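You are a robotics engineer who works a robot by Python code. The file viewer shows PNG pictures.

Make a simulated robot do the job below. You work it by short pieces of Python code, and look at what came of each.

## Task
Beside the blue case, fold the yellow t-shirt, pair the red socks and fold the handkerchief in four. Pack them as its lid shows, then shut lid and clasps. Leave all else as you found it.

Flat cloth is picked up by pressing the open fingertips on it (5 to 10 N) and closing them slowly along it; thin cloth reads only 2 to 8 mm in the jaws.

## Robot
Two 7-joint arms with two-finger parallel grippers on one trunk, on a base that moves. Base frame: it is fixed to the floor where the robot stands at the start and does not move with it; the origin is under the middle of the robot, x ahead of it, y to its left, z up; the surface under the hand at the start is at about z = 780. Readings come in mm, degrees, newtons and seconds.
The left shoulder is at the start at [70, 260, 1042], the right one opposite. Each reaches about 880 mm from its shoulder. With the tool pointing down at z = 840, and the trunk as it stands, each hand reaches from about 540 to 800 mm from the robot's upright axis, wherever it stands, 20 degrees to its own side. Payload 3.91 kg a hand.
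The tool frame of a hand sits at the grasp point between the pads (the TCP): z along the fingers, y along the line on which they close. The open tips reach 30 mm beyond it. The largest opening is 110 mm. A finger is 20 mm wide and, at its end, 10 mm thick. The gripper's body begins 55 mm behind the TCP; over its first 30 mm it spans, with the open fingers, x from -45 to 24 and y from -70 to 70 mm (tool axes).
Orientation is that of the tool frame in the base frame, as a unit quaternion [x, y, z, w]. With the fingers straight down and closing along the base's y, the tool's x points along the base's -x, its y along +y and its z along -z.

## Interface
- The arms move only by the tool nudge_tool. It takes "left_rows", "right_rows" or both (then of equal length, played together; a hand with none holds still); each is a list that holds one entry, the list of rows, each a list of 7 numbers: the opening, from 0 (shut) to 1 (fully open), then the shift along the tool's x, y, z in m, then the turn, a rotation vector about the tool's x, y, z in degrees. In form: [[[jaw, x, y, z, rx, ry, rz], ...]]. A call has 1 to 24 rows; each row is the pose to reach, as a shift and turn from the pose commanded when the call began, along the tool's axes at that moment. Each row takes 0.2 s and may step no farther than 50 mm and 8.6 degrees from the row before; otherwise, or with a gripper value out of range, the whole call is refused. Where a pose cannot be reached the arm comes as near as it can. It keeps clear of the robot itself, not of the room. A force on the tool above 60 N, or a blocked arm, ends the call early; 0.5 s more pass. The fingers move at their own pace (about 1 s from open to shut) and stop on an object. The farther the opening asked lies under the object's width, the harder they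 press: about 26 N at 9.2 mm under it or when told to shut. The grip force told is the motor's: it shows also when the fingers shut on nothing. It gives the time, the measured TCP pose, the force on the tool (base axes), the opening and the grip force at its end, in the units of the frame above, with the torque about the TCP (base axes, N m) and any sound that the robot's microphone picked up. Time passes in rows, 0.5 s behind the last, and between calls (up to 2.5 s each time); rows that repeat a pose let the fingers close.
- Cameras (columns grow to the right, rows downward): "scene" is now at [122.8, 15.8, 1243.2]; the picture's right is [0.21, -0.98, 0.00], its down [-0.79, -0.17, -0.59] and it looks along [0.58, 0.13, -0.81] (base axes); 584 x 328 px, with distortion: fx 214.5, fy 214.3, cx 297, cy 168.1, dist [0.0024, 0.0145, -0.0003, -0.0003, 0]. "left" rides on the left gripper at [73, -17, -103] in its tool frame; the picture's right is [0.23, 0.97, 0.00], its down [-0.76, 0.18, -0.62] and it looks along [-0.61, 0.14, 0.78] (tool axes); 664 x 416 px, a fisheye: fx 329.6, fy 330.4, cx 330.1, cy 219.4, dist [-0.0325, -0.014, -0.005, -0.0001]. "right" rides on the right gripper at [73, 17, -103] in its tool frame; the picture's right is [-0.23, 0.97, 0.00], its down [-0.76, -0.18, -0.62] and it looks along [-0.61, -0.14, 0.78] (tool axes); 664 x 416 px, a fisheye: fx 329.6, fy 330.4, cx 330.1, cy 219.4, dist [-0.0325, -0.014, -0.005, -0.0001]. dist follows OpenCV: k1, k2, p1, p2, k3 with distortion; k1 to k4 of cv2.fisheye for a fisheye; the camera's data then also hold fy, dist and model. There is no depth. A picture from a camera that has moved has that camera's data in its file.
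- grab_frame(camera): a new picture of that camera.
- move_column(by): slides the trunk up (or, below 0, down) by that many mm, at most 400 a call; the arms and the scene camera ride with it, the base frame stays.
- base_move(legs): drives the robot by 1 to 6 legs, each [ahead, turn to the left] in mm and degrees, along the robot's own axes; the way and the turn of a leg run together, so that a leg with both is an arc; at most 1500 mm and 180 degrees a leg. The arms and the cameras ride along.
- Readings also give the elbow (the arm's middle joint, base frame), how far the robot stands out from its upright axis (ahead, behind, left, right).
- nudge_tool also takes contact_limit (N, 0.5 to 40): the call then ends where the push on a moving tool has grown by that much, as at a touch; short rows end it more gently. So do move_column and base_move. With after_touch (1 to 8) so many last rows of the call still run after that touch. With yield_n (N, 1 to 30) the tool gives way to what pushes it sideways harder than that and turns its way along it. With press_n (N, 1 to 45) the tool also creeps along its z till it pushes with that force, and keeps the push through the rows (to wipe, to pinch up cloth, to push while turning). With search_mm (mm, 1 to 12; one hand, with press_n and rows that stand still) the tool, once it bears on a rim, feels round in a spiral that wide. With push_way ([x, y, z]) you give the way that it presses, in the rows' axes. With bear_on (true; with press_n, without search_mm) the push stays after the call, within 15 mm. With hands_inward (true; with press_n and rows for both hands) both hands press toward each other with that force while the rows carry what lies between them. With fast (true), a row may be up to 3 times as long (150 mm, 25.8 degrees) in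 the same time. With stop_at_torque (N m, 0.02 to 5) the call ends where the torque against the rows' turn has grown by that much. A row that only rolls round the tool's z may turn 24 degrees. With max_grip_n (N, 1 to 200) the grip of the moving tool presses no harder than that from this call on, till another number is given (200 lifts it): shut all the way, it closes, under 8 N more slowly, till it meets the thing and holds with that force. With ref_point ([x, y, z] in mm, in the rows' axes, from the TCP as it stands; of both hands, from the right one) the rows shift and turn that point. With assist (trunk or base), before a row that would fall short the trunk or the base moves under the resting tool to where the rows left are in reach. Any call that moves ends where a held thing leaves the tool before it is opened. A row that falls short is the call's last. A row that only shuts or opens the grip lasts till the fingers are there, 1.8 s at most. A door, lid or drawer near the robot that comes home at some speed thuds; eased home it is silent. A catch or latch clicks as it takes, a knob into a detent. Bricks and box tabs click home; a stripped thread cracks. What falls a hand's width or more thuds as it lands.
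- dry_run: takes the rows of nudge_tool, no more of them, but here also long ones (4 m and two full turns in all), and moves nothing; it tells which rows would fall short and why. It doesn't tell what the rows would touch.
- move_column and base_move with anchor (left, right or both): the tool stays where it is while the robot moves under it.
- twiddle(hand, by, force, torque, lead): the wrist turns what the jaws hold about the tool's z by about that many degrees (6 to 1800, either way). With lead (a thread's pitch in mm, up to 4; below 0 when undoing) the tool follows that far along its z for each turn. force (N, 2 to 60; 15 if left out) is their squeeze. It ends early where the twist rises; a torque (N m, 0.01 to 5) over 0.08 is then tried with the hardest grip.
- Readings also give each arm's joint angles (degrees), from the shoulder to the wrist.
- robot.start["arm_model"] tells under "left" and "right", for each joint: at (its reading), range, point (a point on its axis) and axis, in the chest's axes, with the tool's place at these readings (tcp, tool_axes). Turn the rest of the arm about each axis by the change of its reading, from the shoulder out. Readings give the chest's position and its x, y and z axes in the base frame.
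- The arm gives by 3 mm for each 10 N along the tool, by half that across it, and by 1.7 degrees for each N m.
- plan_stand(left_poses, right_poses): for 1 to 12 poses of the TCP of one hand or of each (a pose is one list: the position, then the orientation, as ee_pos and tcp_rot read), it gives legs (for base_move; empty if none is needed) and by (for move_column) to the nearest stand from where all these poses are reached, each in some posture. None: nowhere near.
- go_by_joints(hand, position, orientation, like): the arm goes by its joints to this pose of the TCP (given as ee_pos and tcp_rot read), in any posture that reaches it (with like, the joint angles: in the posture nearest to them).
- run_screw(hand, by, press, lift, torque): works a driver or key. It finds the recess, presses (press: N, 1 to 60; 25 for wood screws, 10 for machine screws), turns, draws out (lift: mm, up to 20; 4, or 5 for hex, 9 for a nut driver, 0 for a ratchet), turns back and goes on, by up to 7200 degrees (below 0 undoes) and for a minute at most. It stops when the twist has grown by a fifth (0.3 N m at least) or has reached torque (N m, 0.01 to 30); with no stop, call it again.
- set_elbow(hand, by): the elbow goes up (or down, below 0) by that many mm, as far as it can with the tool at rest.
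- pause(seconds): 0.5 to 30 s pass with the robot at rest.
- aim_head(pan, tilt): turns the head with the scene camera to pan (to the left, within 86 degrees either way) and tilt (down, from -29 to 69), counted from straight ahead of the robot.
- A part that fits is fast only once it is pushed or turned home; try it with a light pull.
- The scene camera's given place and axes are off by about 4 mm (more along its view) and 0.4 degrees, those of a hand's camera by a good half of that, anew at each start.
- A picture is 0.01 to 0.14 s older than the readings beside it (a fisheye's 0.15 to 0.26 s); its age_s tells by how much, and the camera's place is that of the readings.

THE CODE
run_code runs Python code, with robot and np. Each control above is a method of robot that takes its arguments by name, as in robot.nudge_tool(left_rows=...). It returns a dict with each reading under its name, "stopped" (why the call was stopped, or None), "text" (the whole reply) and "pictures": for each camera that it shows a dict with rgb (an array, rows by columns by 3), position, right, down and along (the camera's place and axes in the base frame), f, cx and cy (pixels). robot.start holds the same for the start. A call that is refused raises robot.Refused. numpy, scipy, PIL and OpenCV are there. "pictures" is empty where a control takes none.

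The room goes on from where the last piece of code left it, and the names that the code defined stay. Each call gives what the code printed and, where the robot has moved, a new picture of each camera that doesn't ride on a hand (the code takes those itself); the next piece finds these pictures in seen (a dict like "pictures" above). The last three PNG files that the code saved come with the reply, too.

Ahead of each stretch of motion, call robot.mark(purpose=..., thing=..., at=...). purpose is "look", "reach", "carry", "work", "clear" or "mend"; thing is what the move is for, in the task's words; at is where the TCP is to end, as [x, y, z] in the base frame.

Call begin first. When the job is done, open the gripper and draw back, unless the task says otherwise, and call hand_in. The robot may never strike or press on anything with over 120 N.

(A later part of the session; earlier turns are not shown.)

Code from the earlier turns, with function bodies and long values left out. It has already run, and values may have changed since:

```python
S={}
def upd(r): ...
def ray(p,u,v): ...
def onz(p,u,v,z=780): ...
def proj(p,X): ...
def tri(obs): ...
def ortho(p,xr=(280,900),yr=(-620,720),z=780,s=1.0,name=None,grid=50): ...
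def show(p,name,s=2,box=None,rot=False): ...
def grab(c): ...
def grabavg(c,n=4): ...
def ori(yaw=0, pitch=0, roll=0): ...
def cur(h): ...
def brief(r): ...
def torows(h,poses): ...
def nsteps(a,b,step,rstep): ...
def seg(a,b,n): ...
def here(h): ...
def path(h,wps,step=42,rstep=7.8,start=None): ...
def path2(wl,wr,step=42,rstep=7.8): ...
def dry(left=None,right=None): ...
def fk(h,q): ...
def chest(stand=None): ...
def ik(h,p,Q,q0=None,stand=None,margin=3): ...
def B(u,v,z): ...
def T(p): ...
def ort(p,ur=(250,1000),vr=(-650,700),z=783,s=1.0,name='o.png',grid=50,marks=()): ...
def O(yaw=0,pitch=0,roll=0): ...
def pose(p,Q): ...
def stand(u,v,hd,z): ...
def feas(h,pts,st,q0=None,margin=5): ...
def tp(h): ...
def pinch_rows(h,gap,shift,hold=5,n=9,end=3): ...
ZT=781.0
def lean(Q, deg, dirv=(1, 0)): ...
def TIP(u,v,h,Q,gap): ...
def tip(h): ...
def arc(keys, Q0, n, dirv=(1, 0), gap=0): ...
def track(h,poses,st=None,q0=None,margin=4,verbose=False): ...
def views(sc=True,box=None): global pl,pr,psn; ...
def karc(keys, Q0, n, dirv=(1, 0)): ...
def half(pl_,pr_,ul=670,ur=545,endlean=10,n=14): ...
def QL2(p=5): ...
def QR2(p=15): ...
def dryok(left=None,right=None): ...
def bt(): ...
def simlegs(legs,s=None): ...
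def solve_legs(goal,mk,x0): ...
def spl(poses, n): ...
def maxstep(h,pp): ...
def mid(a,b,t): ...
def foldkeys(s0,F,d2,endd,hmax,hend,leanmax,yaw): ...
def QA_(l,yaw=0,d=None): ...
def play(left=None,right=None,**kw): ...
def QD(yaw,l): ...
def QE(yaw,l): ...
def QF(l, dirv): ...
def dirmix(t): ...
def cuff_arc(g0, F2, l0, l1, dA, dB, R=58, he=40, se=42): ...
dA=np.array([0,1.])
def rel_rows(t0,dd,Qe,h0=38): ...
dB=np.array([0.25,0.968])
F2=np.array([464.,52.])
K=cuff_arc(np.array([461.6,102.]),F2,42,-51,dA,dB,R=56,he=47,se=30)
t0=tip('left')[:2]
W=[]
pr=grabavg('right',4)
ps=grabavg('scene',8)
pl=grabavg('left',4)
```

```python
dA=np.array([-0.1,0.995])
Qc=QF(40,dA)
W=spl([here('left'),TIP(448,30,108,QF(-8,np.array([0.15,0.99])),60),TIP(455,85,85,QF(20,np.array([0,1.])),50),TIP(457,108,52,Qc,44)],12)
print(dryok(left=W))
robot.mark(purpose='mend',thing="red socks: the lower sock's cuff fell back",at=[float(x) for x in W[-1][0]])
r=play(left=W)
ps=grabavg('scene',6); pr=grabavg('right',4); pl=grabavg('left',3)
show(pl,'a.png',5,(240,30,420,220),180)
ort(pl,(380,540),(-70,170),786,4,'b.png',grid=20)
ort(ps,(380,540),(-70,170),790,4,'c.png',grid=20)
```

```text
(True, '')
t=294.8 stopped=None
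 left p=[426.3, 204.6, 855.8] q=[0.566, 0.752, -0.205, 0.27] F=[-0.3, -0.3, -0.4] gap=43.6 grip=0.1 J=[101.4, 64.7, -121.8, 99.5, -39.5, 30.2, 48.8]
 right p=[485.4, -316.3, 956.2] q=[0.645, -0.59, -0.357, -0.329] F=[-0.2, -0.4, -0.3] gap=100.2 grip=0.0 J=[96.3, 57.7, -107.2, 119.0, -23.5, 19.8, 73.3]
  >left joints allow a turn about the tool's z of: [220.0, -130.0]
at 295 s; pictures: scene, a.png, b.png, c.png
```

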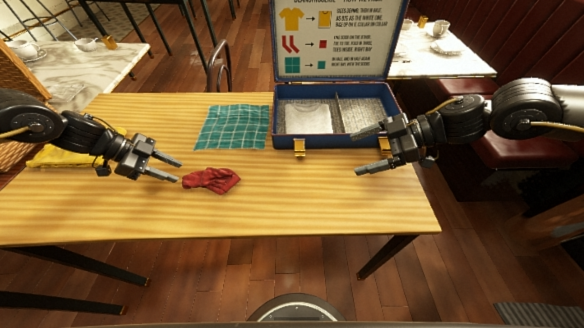

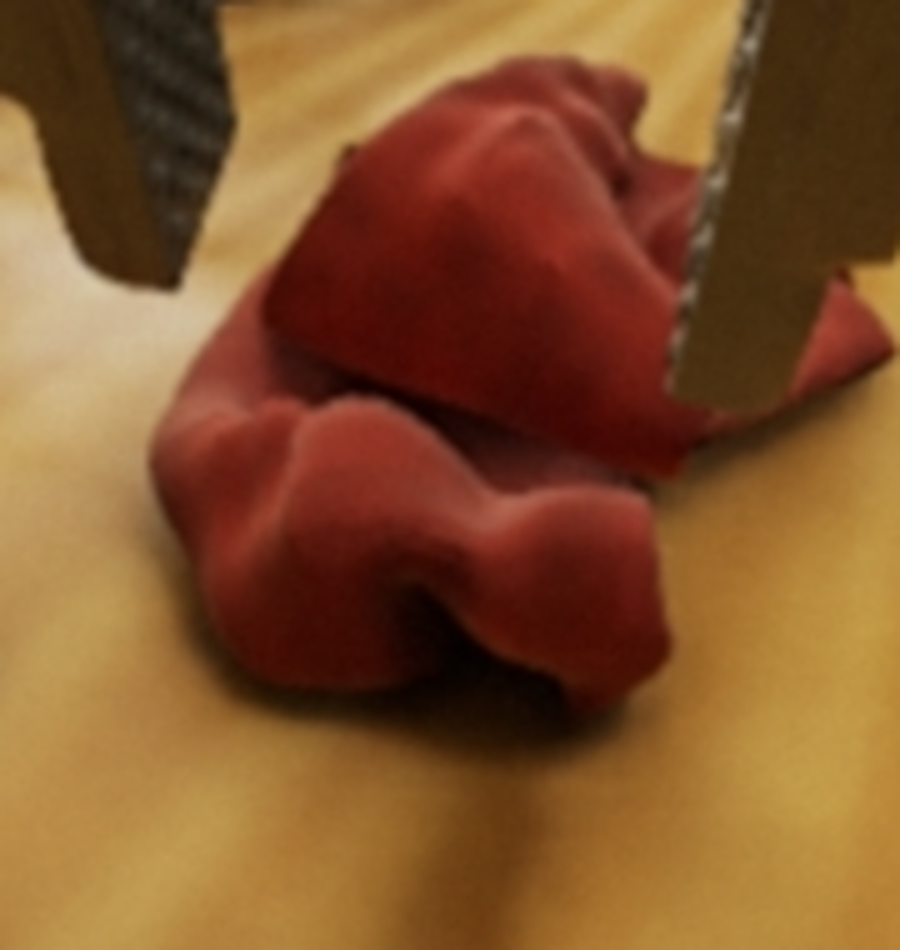

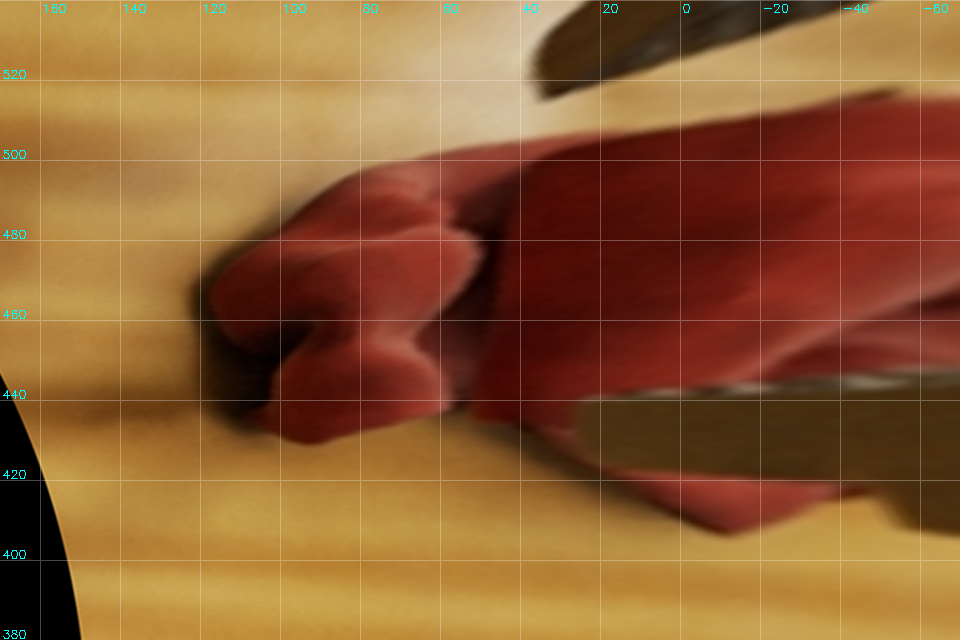

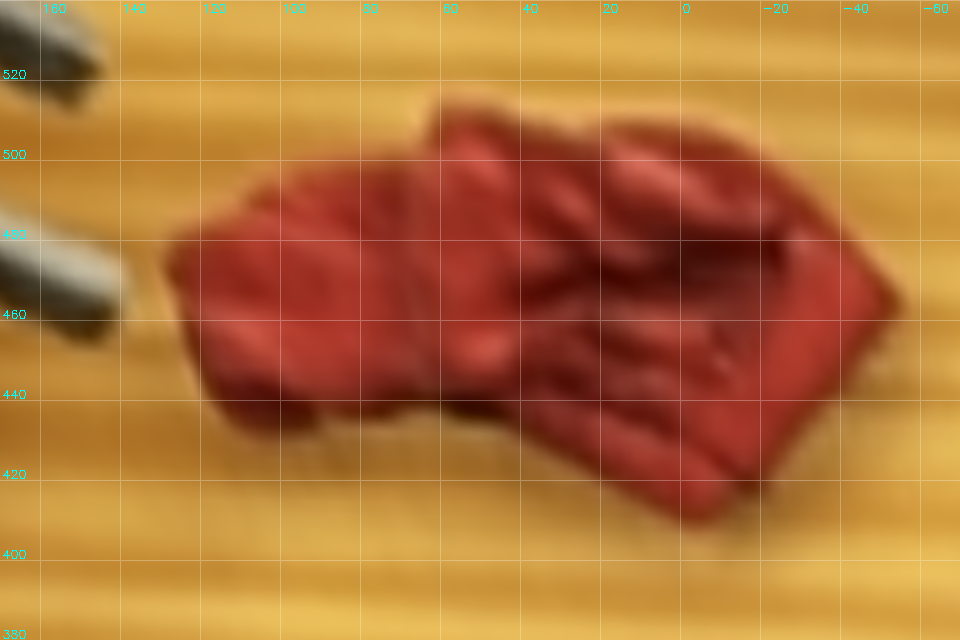

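```python
dv_=np.array([0.08,0.997])
Qv=QF(0,dv_)
W=spl([here('left'),TIP(460,62,70,QF(18,dv_),60),TIP(462,30,52,QF(3,dv_),66),TIP(462,27,16,Qv,66)],9)
print(dryok(left=W))
robot.mark(purpose='mend',thing="red socks: take the bundle to shake out the tucked cuff",at=[float(x) for x in W[-1][0]])
r=play(left=W)
r=play(left=pinch_rows('left',66,(0,0),hold=5,n=9),press_n=7)
print(tip('left'))
ps=grabavg('scene',4); pr=grabavg('right',4); pl=grab('left')
show(pl,'a.png',1.8,None,180)
show(pr,'b.png',7,(300,40,430,150),180)
show(ps,'c.png',10,(165,145,265,205))
```

```text
(True, '')
t=297.5 stopped=None
 left p=[450.0, 106.8, 827.0] q=[0.675, 0.738, -0.003, 0.002] F=[-0.2, -0.2, -0.2] gap=65.7 grip=0.0 J=[106.0, 31.3, -126.8, 106.5, -58.9, 5.7, 68.2]
 right p=[485.3, -316.1, 956.3] q=[0.645, -0.59, -0.357, -0.329] F=[-0.8, -0.4, -0.4] gap=100.2 grip=0.0 J=[96.4, 57.7, -107.1, 119.0, -23.5, 19.8, 73.4]
  >left joints allow a turn about the tool's z of: [240.0, -110.0]
t=302.4 stopped=None
 left p=[451.0, 105.9, 813.4] q=[0.674, 0.738, 0.002, 0.005] F=[1.1, -0.4, 6.8] gap=12.3 grip=25.6 J=[104.1, 31.2, -126.7, 105.9, -58.2, 3.5, 68.0]
 right p=[485.1, -316.6, 956.3] q=[0.645, -0.59, -0.357, -0.329] F=[-0.6, -0.3, -0.3] gap=100.2 grip=0.0 J=[96.4, 57.7, -107.1, 119.0, -23.5, 19.8, 73.4]
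  >left joints allow a turn about the tool's z of: [240.0, -110.0]
[462.8  25.8   2.4]
at 303 s; pictures: scene, a.png, b.png, c.png
```

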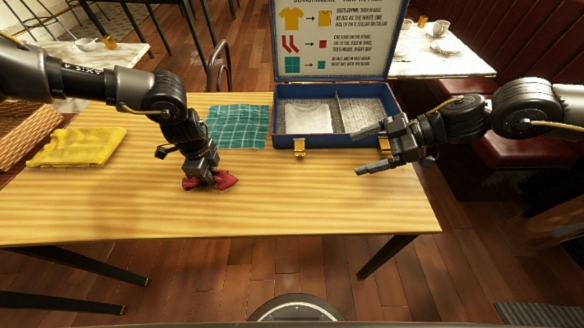

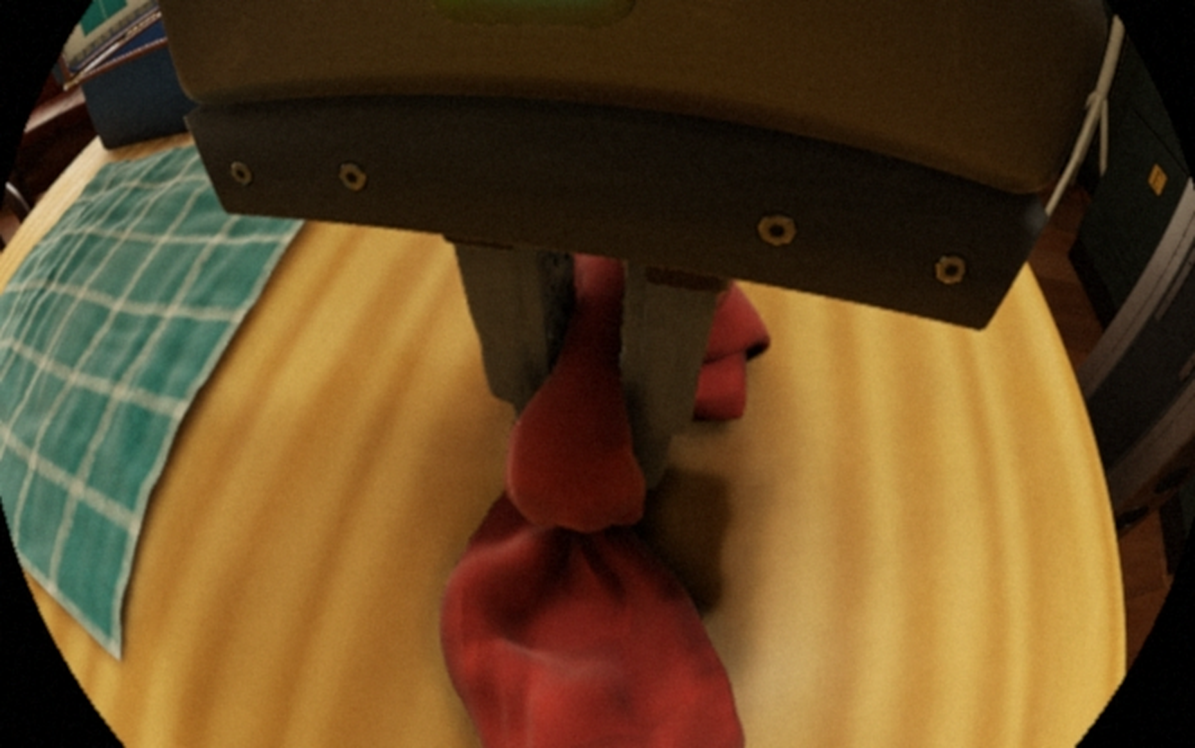

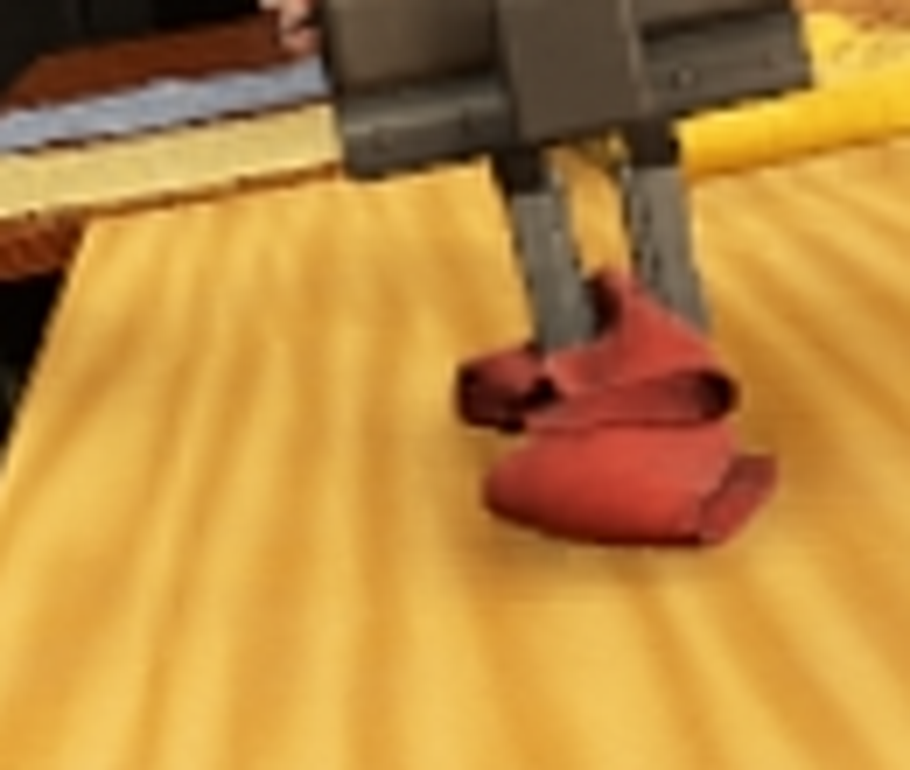

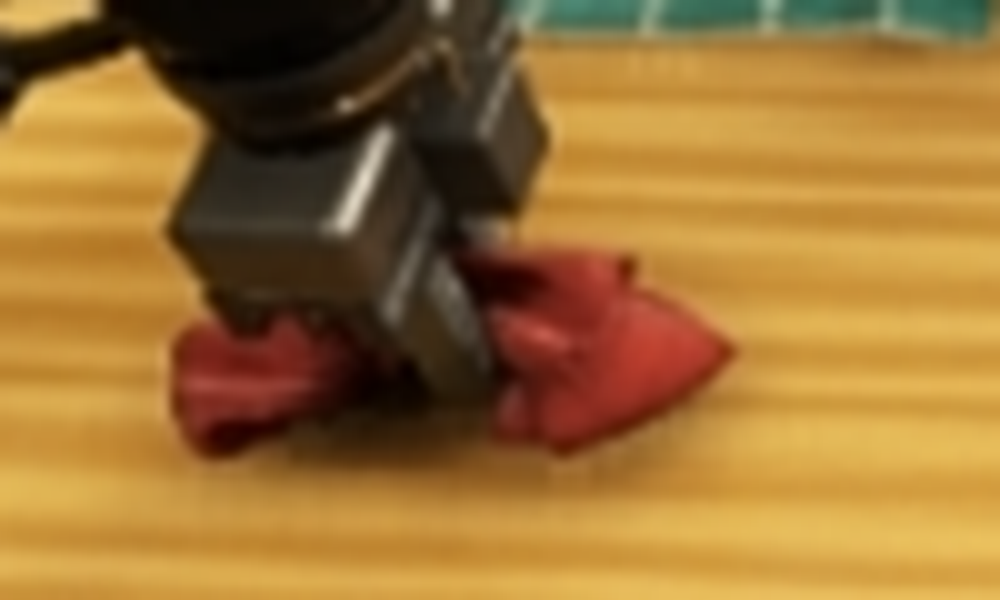

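```python
W=spl([here('left'),TIP(462,40,45,QF(8,dv_),0),TIP(462,75,100,QF(22,dv_),0),TIP(462,110,135,QF(32,dv_),0)],9)
robot.mark(purpose='mend',thing="red socks: let the tucked cuff hang out",at=[float(x) for x in W[-1][0]])
r=play(left=W)
ps=grabavg('scene',4); pr=grabavg('right',4); pl=grab('left')
show(pl,'a.png',1.8,None,180)
show(pr,'b.png',6,(290,60,430,210),180)
show(ps,'c.png',8,(125,115,245,205))
```

```text
t=304.8 stopped=None
 left p=[434.0, 205.2, 939.6] q=[0.647, 0.711, -0.187, 0.203] F=[0.0, -0.3, -0.9] gap=12.2 grip=24.7 J=[115.8, 58.2, -123.5, 97.9, -55.9, 37.3, 42.4]
 right p=[485.2, -315.9, 956.4] q=[0.645, -0.59, -0.357, -0.329] F=[-0.6, -0.3, -0.5] gap=100.2 grip=0.2 J=[96.4, 57.7, -107.1, 119.0, -23.5, 19.8, 73.3]
  >left joints allow a turn about the tool's z of: [220.0, -130.0]
at 306 s; pictures: scene, a.png, b.png, c.png
```

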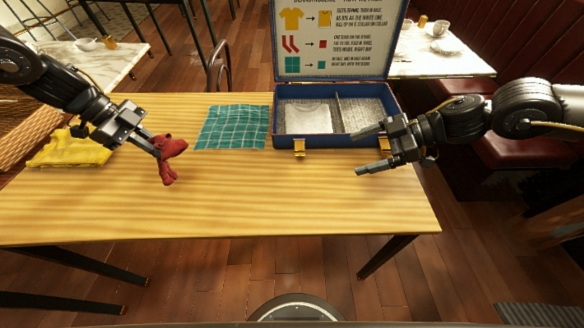

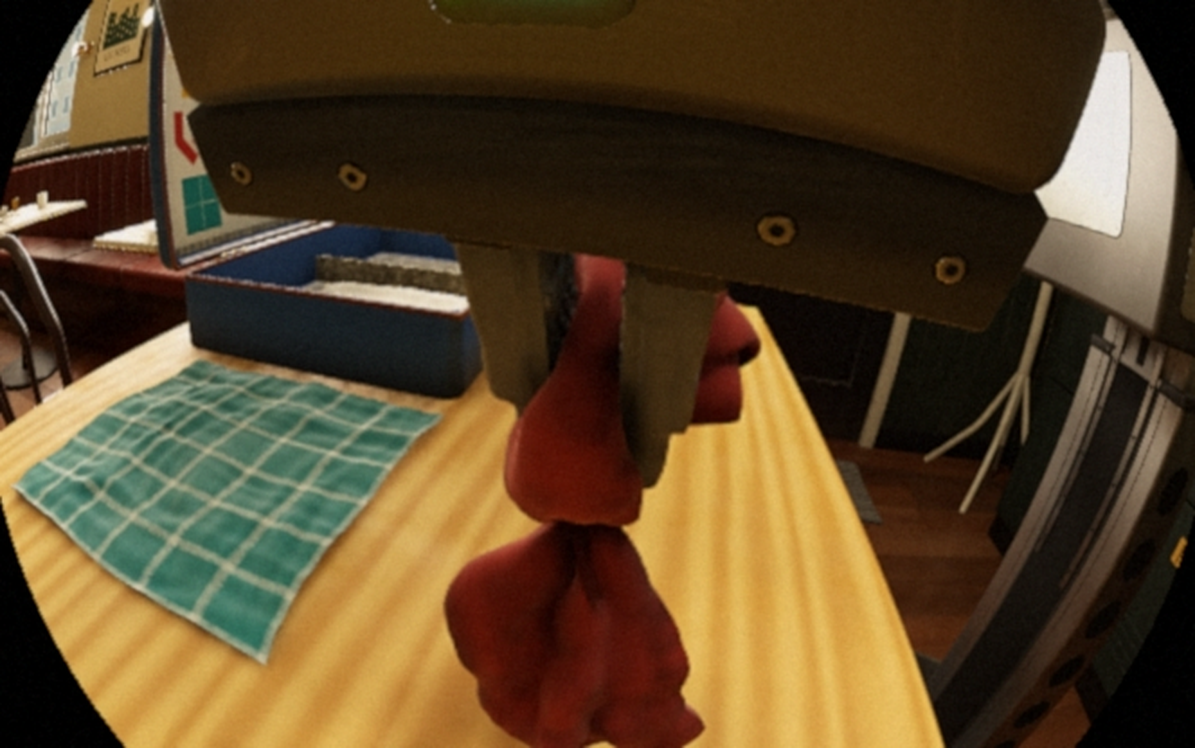

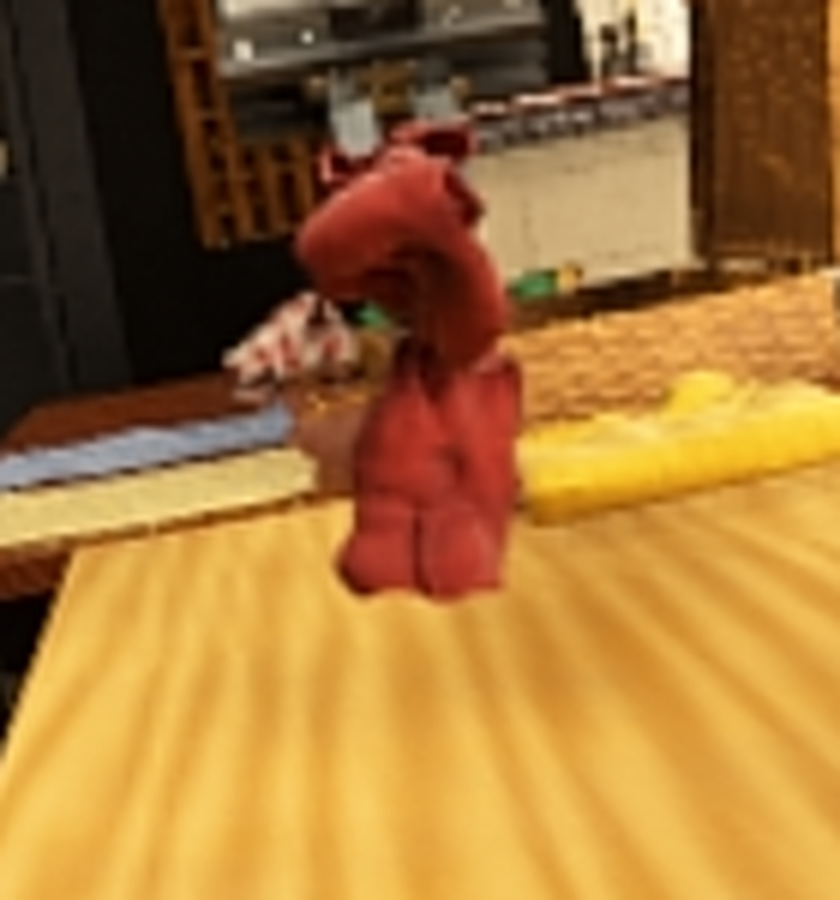

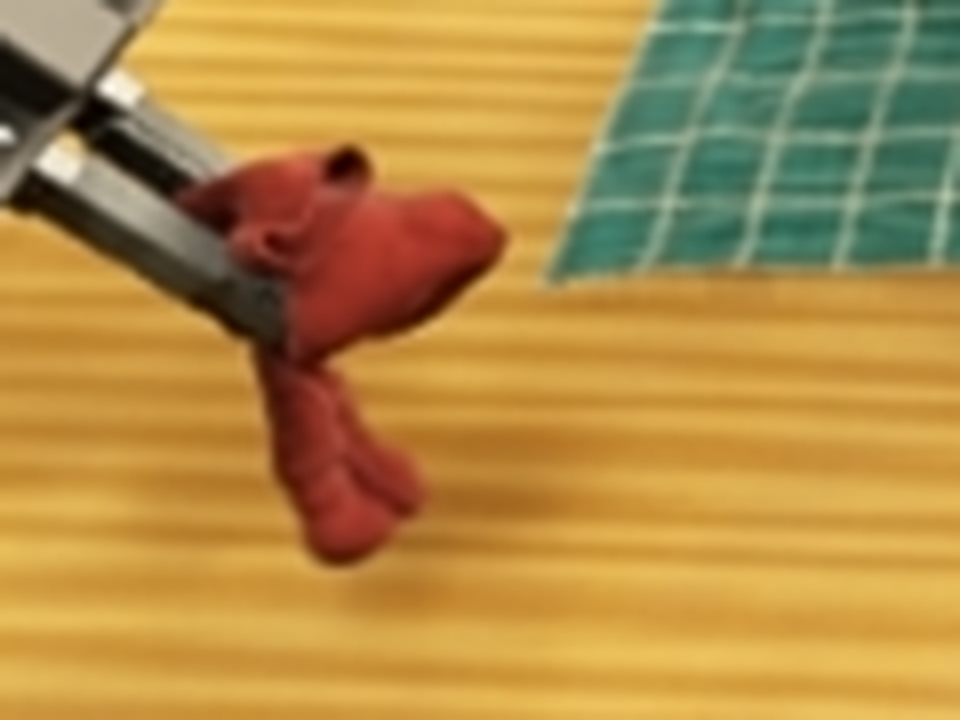

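```python
def tT(obs):
    p,e=tri(obs); q=T(p); return np.round([q[0],q[1],q[2]-ZT],1), [np.round(x,1) for x in e]
Rr_=lambda x,y:(pr,430-x/6,210-y/6)
Ss_=lambda x,y:(ps,125+x/8,115+y/8)
print('near bottom',tT([Rr_(360,595),Ss_(335,562)]))
print('far bottom',tT([Rr_(500,585),Ss_(420,505)]))
print('tuck edge mid',tT([Rr_(420,508),Ss_(345,462)]))
print('bundle end',tT([Rr_(465,200),Ss_(508,240)]))
print(tip('left'),tip('right'))
res=[]
for yl in (-25,-35,-45):
    dl=np.array([np.cos(np.radians(yl+180)),np.sin(np.radians(yl+180))])
    for (u,v) in ((470,0),(470,-50),(500,-30)):
        Wl=path('left',[TIP(u,v,200,QF(32,dl),0)])
        f=np.array([u,v])+18*dl
        yr=90+yl
        ax=np.array([np.cos(np.radians(yr)),np.sin(np.radians(yr))])
        q=f+32*ax
        Wr=path('right',[TIP(q[0],q[1],165,O(yr,80),30)])
        a=dryok(left=Wl); b=dryok(right=Wr)
        print(yl,u,v,a[0],a[1][:80],b[0],b[1][:100])
```

```text
near bottom (array([424.9, 144.7,  35.1]), [array([-0.3,  0.3]), array([0.1, 0.3])])
far bottom (array([464.9, 131.4,  26.8]), [array([ 2.2, -2.4]), array([-0. , -2.1])])
tuck edge mid (array([450.2, 137.6,  61.7]), [array([-0.2,  0.3]), array([0. , 0.3])])
bundle end (array([470.1,  47. , 159.2]), [array([ 1.1, -1.4]), array([ 0.1, -1.2])])
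[461.7 110.9 133.2] [ 425.2 -370.   159.5]
-25 470 0 True  True 
-25 470 -50 True  True 
-25 500 -30 True  True 
-35 470 0 True  True 
-35 470 -50 True  True 
-35 500 -30 True  True 
-45 470 0 True  True 
-45 470 -50 True  True 
-45 500 -30 True  True
at 306 s; pictures: scene
```

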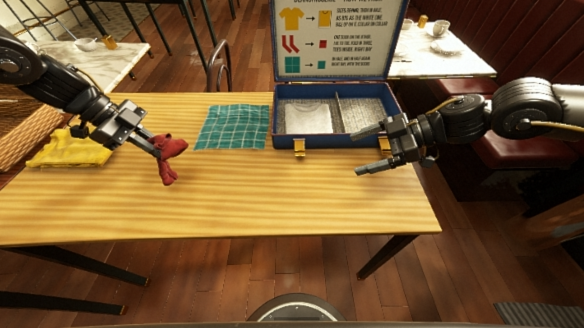

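```python
def ang(a): return np.array([np.cos(np.radians(a)),np.sin(np.radians(a))])
dl=ang(145); yr=50; ax=ang(yr)
fc=np.array([461.,-7.])
q=fc-55*ax
wl=[TIP(490,-10,180,QF(32,dl),0)]
wr=[TIP(q[0],q[1],128,O(yr,80),44)]
Wl=spl([here('left'),mid(here('left'),wl[0],0.5),wl[0]],13); Wr=spl([here('right'),mid(here('right'),wr[0],0.5),wr[0]],13)
print(dryok(left=Wl,right=Wr))
robot.mark(purpose='mend',thing="red socks: bring the tucked cuff between the right fingers",at=[float(x) for x in Wr[-1][0]])
r=play(left=Wl,right=Wr)
r=robot.pause(seconds=1.0); upd(r)
ps=grabavg('scene',4); pr=grabavg('right',3); pl=grab('left')
show(pl,'a.png',1.8,None,180)
show(pr,'b.png',1.8,None,180)
show(ps,'c.png',6,(150,90,330,210))
```

```text
Traceback (most recent call last):
  File "code95", line 7, in <module>
    Wl=spl([here('left'),mid(here('left'),wl[0],0.5),wl[0]],13); Wr=spl([here('right'),mid(here('right'),wr[0],0.5),wr[0]],13)
                         ~~~^^^^^^^^^^^^^^^^^^^^^^^^
  File "code47", line 17, in mid
    def mid(a,b,t): return np.array(a)*(1-t)+np.array(b)*t
                           ~~~~~~~~^^^
ValueError: setting an array element with a sequence. The requested array has an inhomogeneous shape after 1 dimensions. The detected shape was (3,) + inhomogeneous part.
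at 306 s; pictures: none, as the robot has not moved
```

```python
from scipy.spatial.transform import Rotation as R, Slerp
def pmix(a,b,t):
    return (a[0]*(1-t)+b[0]*t, a[1]*R.from_rotvec((a[1].inv()*b[1]).as_rotvec()*t), a[2]*(1-t)+b[2]*t)
def ease(a,b,n):
    return [pmix(a,b,0.5*(i/n)+0.5*(0.5-0.5*np.cos(np.pi*i/n))) for i in range(1,n+1)]
Wl=ease(here('left'),wl[0],13); Wr=ease(here('right'),wr[0],13)
print(dryok(left=Wl,right=Wr))
robot.mark(purpose='mend',thing="red socks: bring the tucked cuff between the right fingers",at=[float(x) for x in Wr[-1][0]])
r=play(left=Wl,right=Wr)
ps=grabavg('scene',4); pr=grabavg('right',3); pl=grab('left')
show(pl,'a.png',1.8,None,180)
show(pr,'b.png',1.8,None,180)
show(ps,'c.png',6,(150,90,330,210))
```

```text
(True, '')
t=309.3 stopped=None
 left p=[470.9, 82.3, 985.5] q=[0.207, 0.939, -0.06, 0.266] F=[-0.2, -0.4, -0.5] gap=11.5 grip=22.8 J=[117.3, 48.3, -111.2, 125.6, -55.8, -7.2, 132.8]
 right p=[413.0, -0.0, 913.9] q=[-0.383, 0.663, 0.322, 0.557] F=[-0.4, -0.3, -0.2] gap=43.4 grip=0.0 J=[55.5, 8.1, -98.3, 114.6, 32.1, -51.6, 41.6]
  >left joints allow a turn about the tool's z of: [300.0, -40.0]
  >right joints allow a turn about the tool's z of: [160.0, -240.0]
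at 310 s; pictures: scene, a.png, b.png, c.png
```

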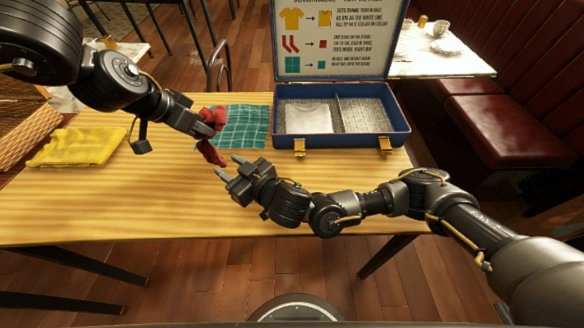

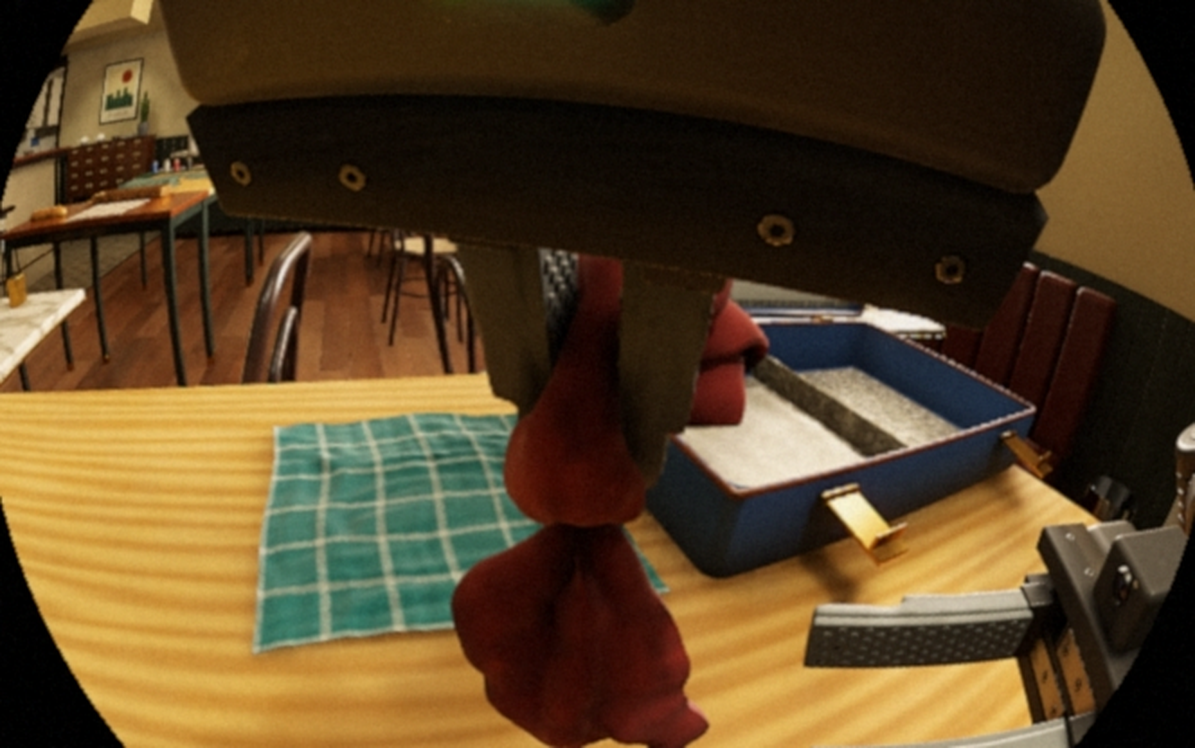

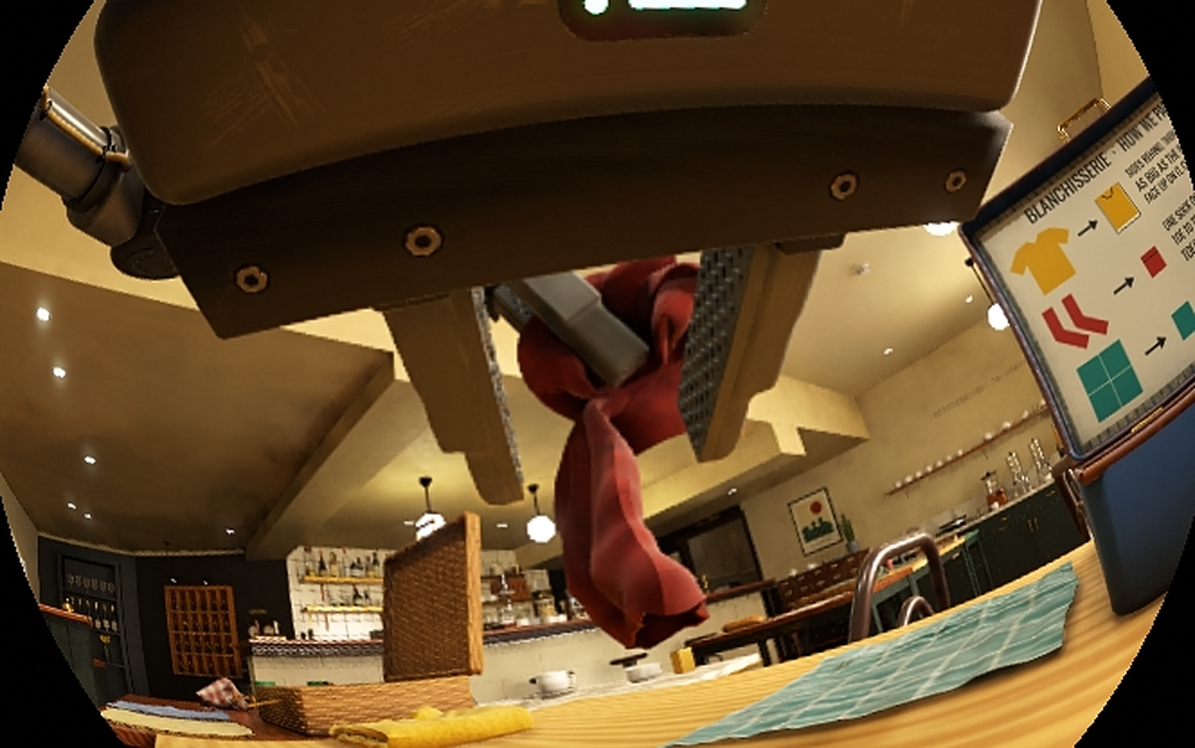

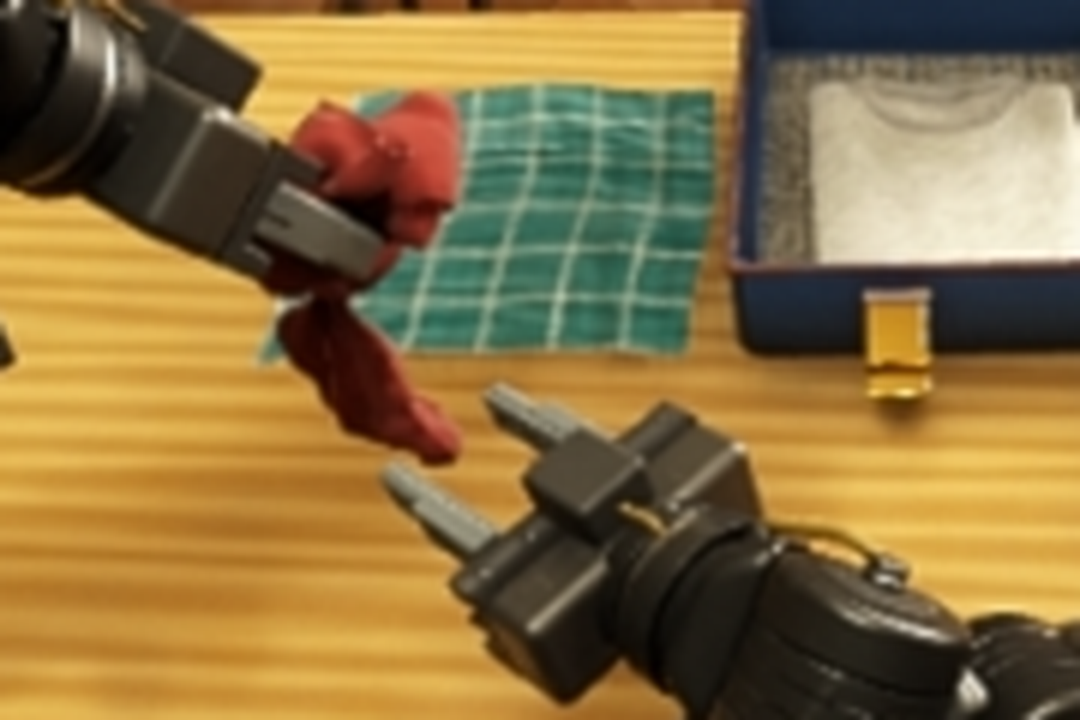

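```python
pr=grabavg('right',6)
show(pr,'b.png',6,(250,40,390,220),180)
Rr_=lambda x,y:(pr,664-x/1.8,416-y/1.8)
Ss_=lambda x,y:(ps,150+x/6,90+y/6)
print('bottom',tT([Rr_(705,612),Ss_(462,440)]))
print('bottom2',tT([Rr_(635,648),Ss_(435,463)]))
print('neck',tT([Rr_(592,410),Ss_(330,295)]))
print(tip('left'),tip('right'))
```

```text
bottom (array([468.4, -32.6,  81.2]), [array([ 1.6, -0.8]), array([ 0.3, -0.2])])
bottom2 (array([455. , -18.1,  76.6]), [array([-4.7,  2.4]), array([-0.8,  0.7])])
neck (array([477.5,   2.2, 169. ]), [array([ 1.8, -0.9]), array([ 0.5, -0.3])])
[490.9  -9.8 179. ] [425.7 -49.1 127.7]
at 310 s; pictures: b.png
```

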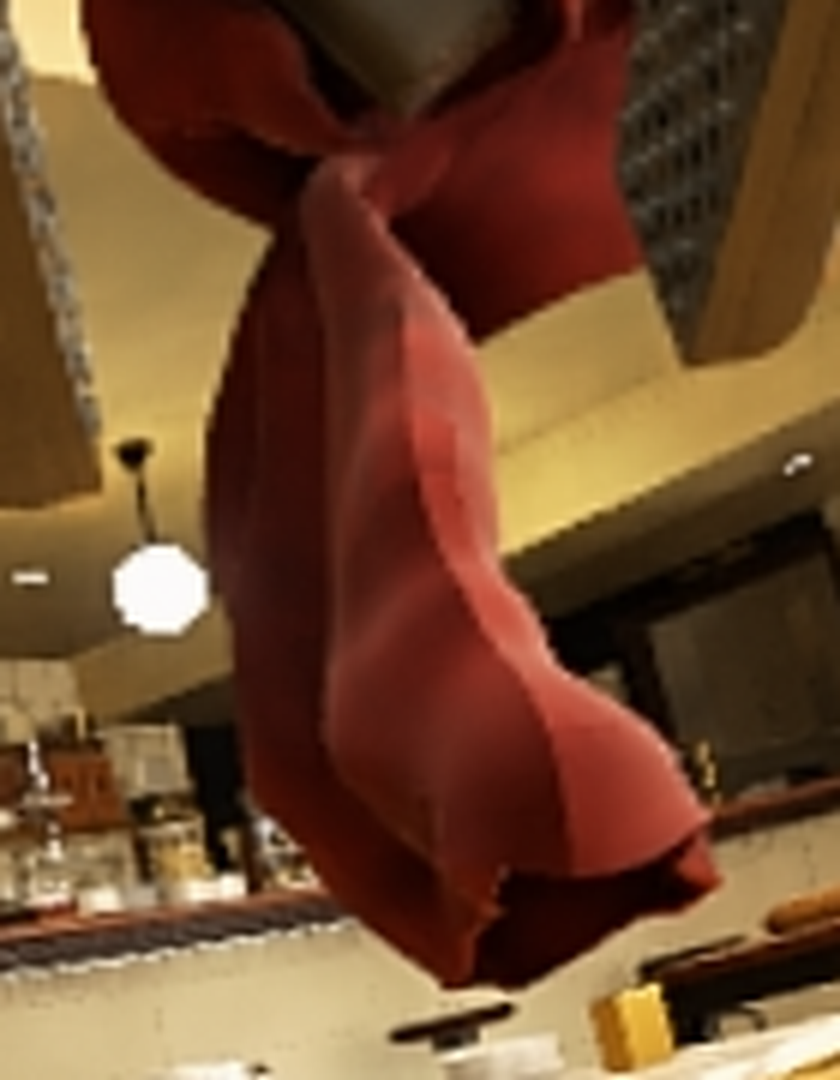

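```python
def Qr(roll,tau,yr=50): return O(yr,90-tau)*R.from_euler('z',roll,degrees=True)
def TCPp(u,v,h,Q,gap): 
    return (B(u,v,ZT+h),Q,gap/110.)
print(T(Qr(0,10).apply([1,0,0])),T(Qr(90,10).apply([1,0,0])),T(Qr(-200,5).apply([-1,0,0])))
ce=np.array([468.,-12.]); dl=ang(140)
# joint tracking with own IK of the whole plan
seq=[]
q0=ce-55*ax
for t in np.linspace(0,1,11)[1:]:
    seq.append(TIP(q0[0]-0*t,q0[1],128-20*t,Qr(-200*t,10-5*t),50))
seq.append(TCPp(ce[0],ce[1],92,Qr(-200,5),50))
# after grip
Fo=ce-30*dl   # fold line of the bundle on the table
keys=[(45,95,-170,6),(62,85,-130,9),(66,75,-90,12),(48,88,-50,12),(20,100,-15,12),(-10,98,20,12),(-40,80,55,15),(-62,55,85,18),(-95,58,85,18)]
for s,h,ro,ta in keys:
    q=Fo+s*dl; seq.append(TCPp(q[0],q[1],h,Qr(ro,ta),0))
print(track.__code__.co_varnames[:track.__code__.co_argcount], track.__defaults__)
print(track('right',seq))
gl=Fo-32*dl; print(gl)
for l in (0,-15,-25):
    print(l,dryok(left=path('left',[TIP(gl[0],gl[1],4,QF(l,dl),0)])))
```

```text
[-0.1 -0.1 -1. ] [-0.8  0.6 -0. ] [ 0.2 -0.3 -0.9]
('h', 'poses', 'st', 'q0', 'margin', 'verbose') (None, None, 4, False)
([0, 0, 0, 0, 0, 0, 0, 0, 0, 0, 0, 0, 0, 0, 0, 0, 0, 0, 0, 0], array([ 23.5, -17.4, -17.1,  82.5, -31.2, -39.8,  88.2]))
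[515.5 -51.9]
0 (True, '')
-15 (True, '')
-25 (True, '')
at 310 s; pictures: scene
```

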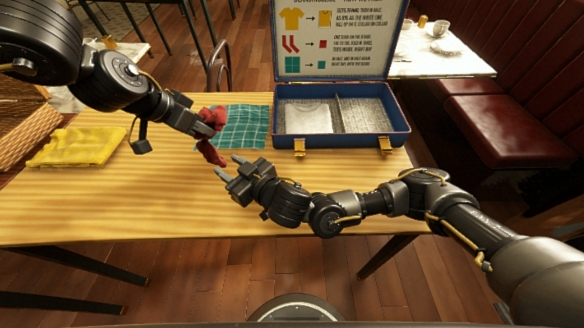

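```python
W=[]
n=12
for i in range(1,n+1):
    t=i/n; s=-85+ 12*t**2
    q=ce+s*ax
    W.append(TCPp(q[0],q[1],133-35*t**2,Qr(-195*t,10-4*t),44+12*t))
# straight rows of up to 24 deg are only allowed for pure rolls: play splits the rest
print(T(np.array(S['right_elbow'])))
robot.mark(purpose='reach',thing="red socks: end of the lower cuff",at=[float(x) for x in TCPp(ce[0],ce[1],92,Qr(-195,6),0)[0]])
r=play(right=W)
print(T(np.array(S['right_elbow'])))
ps=grabavg('scene',4); pr=grabavg('right',3); pl=grab('left')
show(pl,'a.png',1.8,None,180)
show(pr,'b.png',1.8,None,0)
show(ps,'c.png',6,(150,90,330,210))
```

```text
[ 326.8 -513.5  916. ]
t=318.1 stopped=None
 left p=[471.1, 82.2, 985.4] q=[0.207, 0.939, -0.06, 0.266] F=[-0.3, -0.3, -0.5] gap=11.5 grip=23.2 J=[117.4, 48.3, -111.1, 125.5, -55.9, -7.0, 132.8]
 right p=[426.2, 6.0, 879.0] q=[0.588, 0.451, 0.619, -0.258] F=[-0.8, -0.1, -0.5] gap=55.4 grip=0.1 J=[71.0, 1.0, -127.0, 105.5, 55.9, -47.5, -140.6]
  >right joints allow a turn about the tool's z of: [360.0, -40.0]
[ 369.6 -472.4  993. ]
at 318 s; pictures: scene, a.png, b.png, c.png
```

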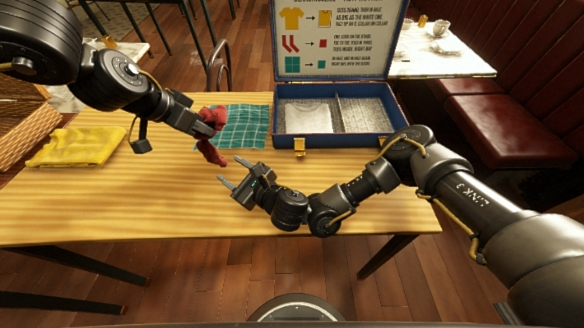

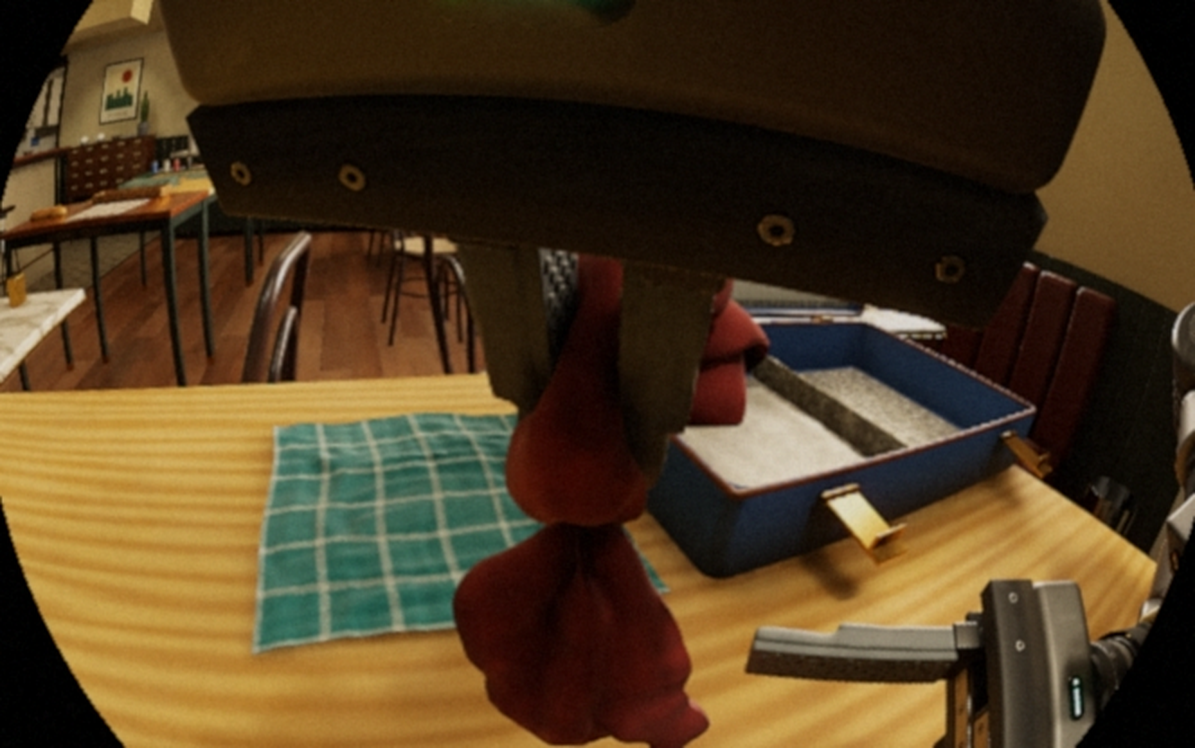

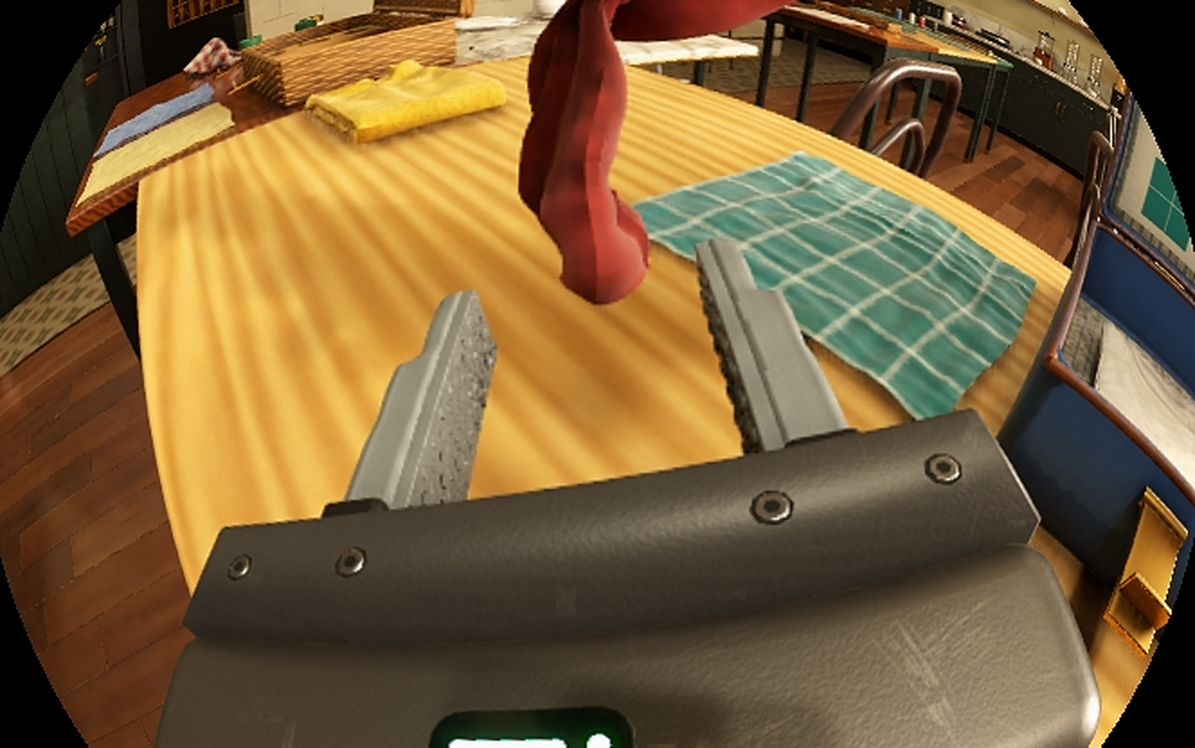

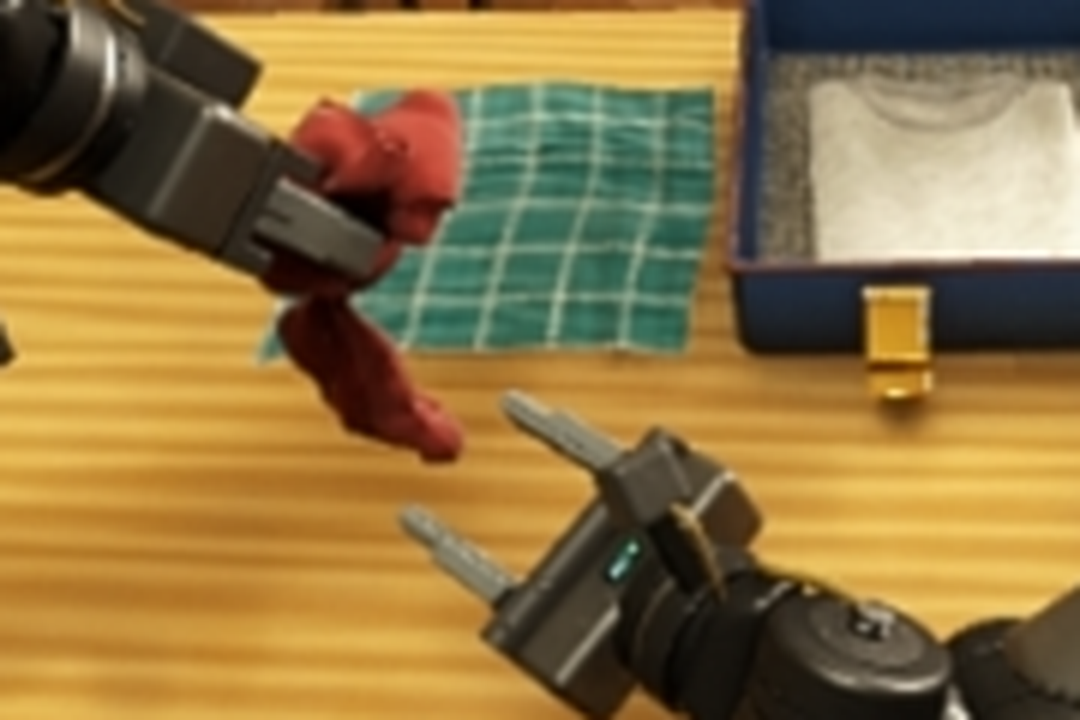

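```python
a,e=tri([(pr,600/1.8,303/1.8),(pl,664-708/1.8,416-724/1.8)]); print(T(a),e)
b,e=tri([(pr,600/1.8,303/1.8),(ps,150+447/6,90+462/6)]); print(T(b),e)
p,Q=cur('right'); print('in tool',Q.inv().apply(a-p),Q.inv().apply(b-p))
```

```text
[447.9 -40.6 871.1] [array([ 4.2, -3.2]), array([-0.4, -4. ])]
[459.  -24.9 855.5] [array([-0. ,  0.1]), array([ 0., -0.])]
in tool [-4.7  2.  39.1] [-17.5  -3.   59.7]
at 318 s; pictures: none, as the robot has not moved
```

```python
p,Q=cur('right')
W=[(p+Q.apply([x,0,z]),Q,gp/110) for x,z,gp in [(0,14,54),(-1,36,48),(-2,58,42),(-2,70,30),(-2,72,12),(-2,72,0)]]
robot.mark(purpose='reach',thing="red socks: end of the lower cuff",at=[float(x) for x in W[-1][0]])
r=play(right=W)
ps=grabavg('scene',4); pr=grabavg('right',3); pl=grab('left')
show(pl,'a.png',1.8,None,180)
show(pr,'b.png',1.8,None,0)
show(ps,'c.png',6,(150,90,330,210))
print(tip('right'),T(cur('right')[0]))
```

```text
t=324.8 stopped=None
 left p=[471.1, 82.1, 985.4] q=[0.207, 0.939, -0.06, 0.266] F=[-0.2, -0.2, -0.2] gap=11.5 grip=22.9 J=[117.3, 48.3, -111.2, 125.5, -55.8, -7.1, 132.8]
 right p=[462.8, 68.1, 869.6] q=[0.588, 0.454, 0.619, -0.256] F=[-0.6, -0.5, -0.3] gap=3.3 grip=3.6 J=[71.9, -4.9, -122.8, 89.7, 40.2, -43.4, -124.3]
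  >right joints allow a turn about the tool's z of: [210.0, -70.0]
[486.7   9.6  85.5] [467.6 -13.3 869.6]
at 325 s; pictures: scene, a.png, b.png, c.png
```

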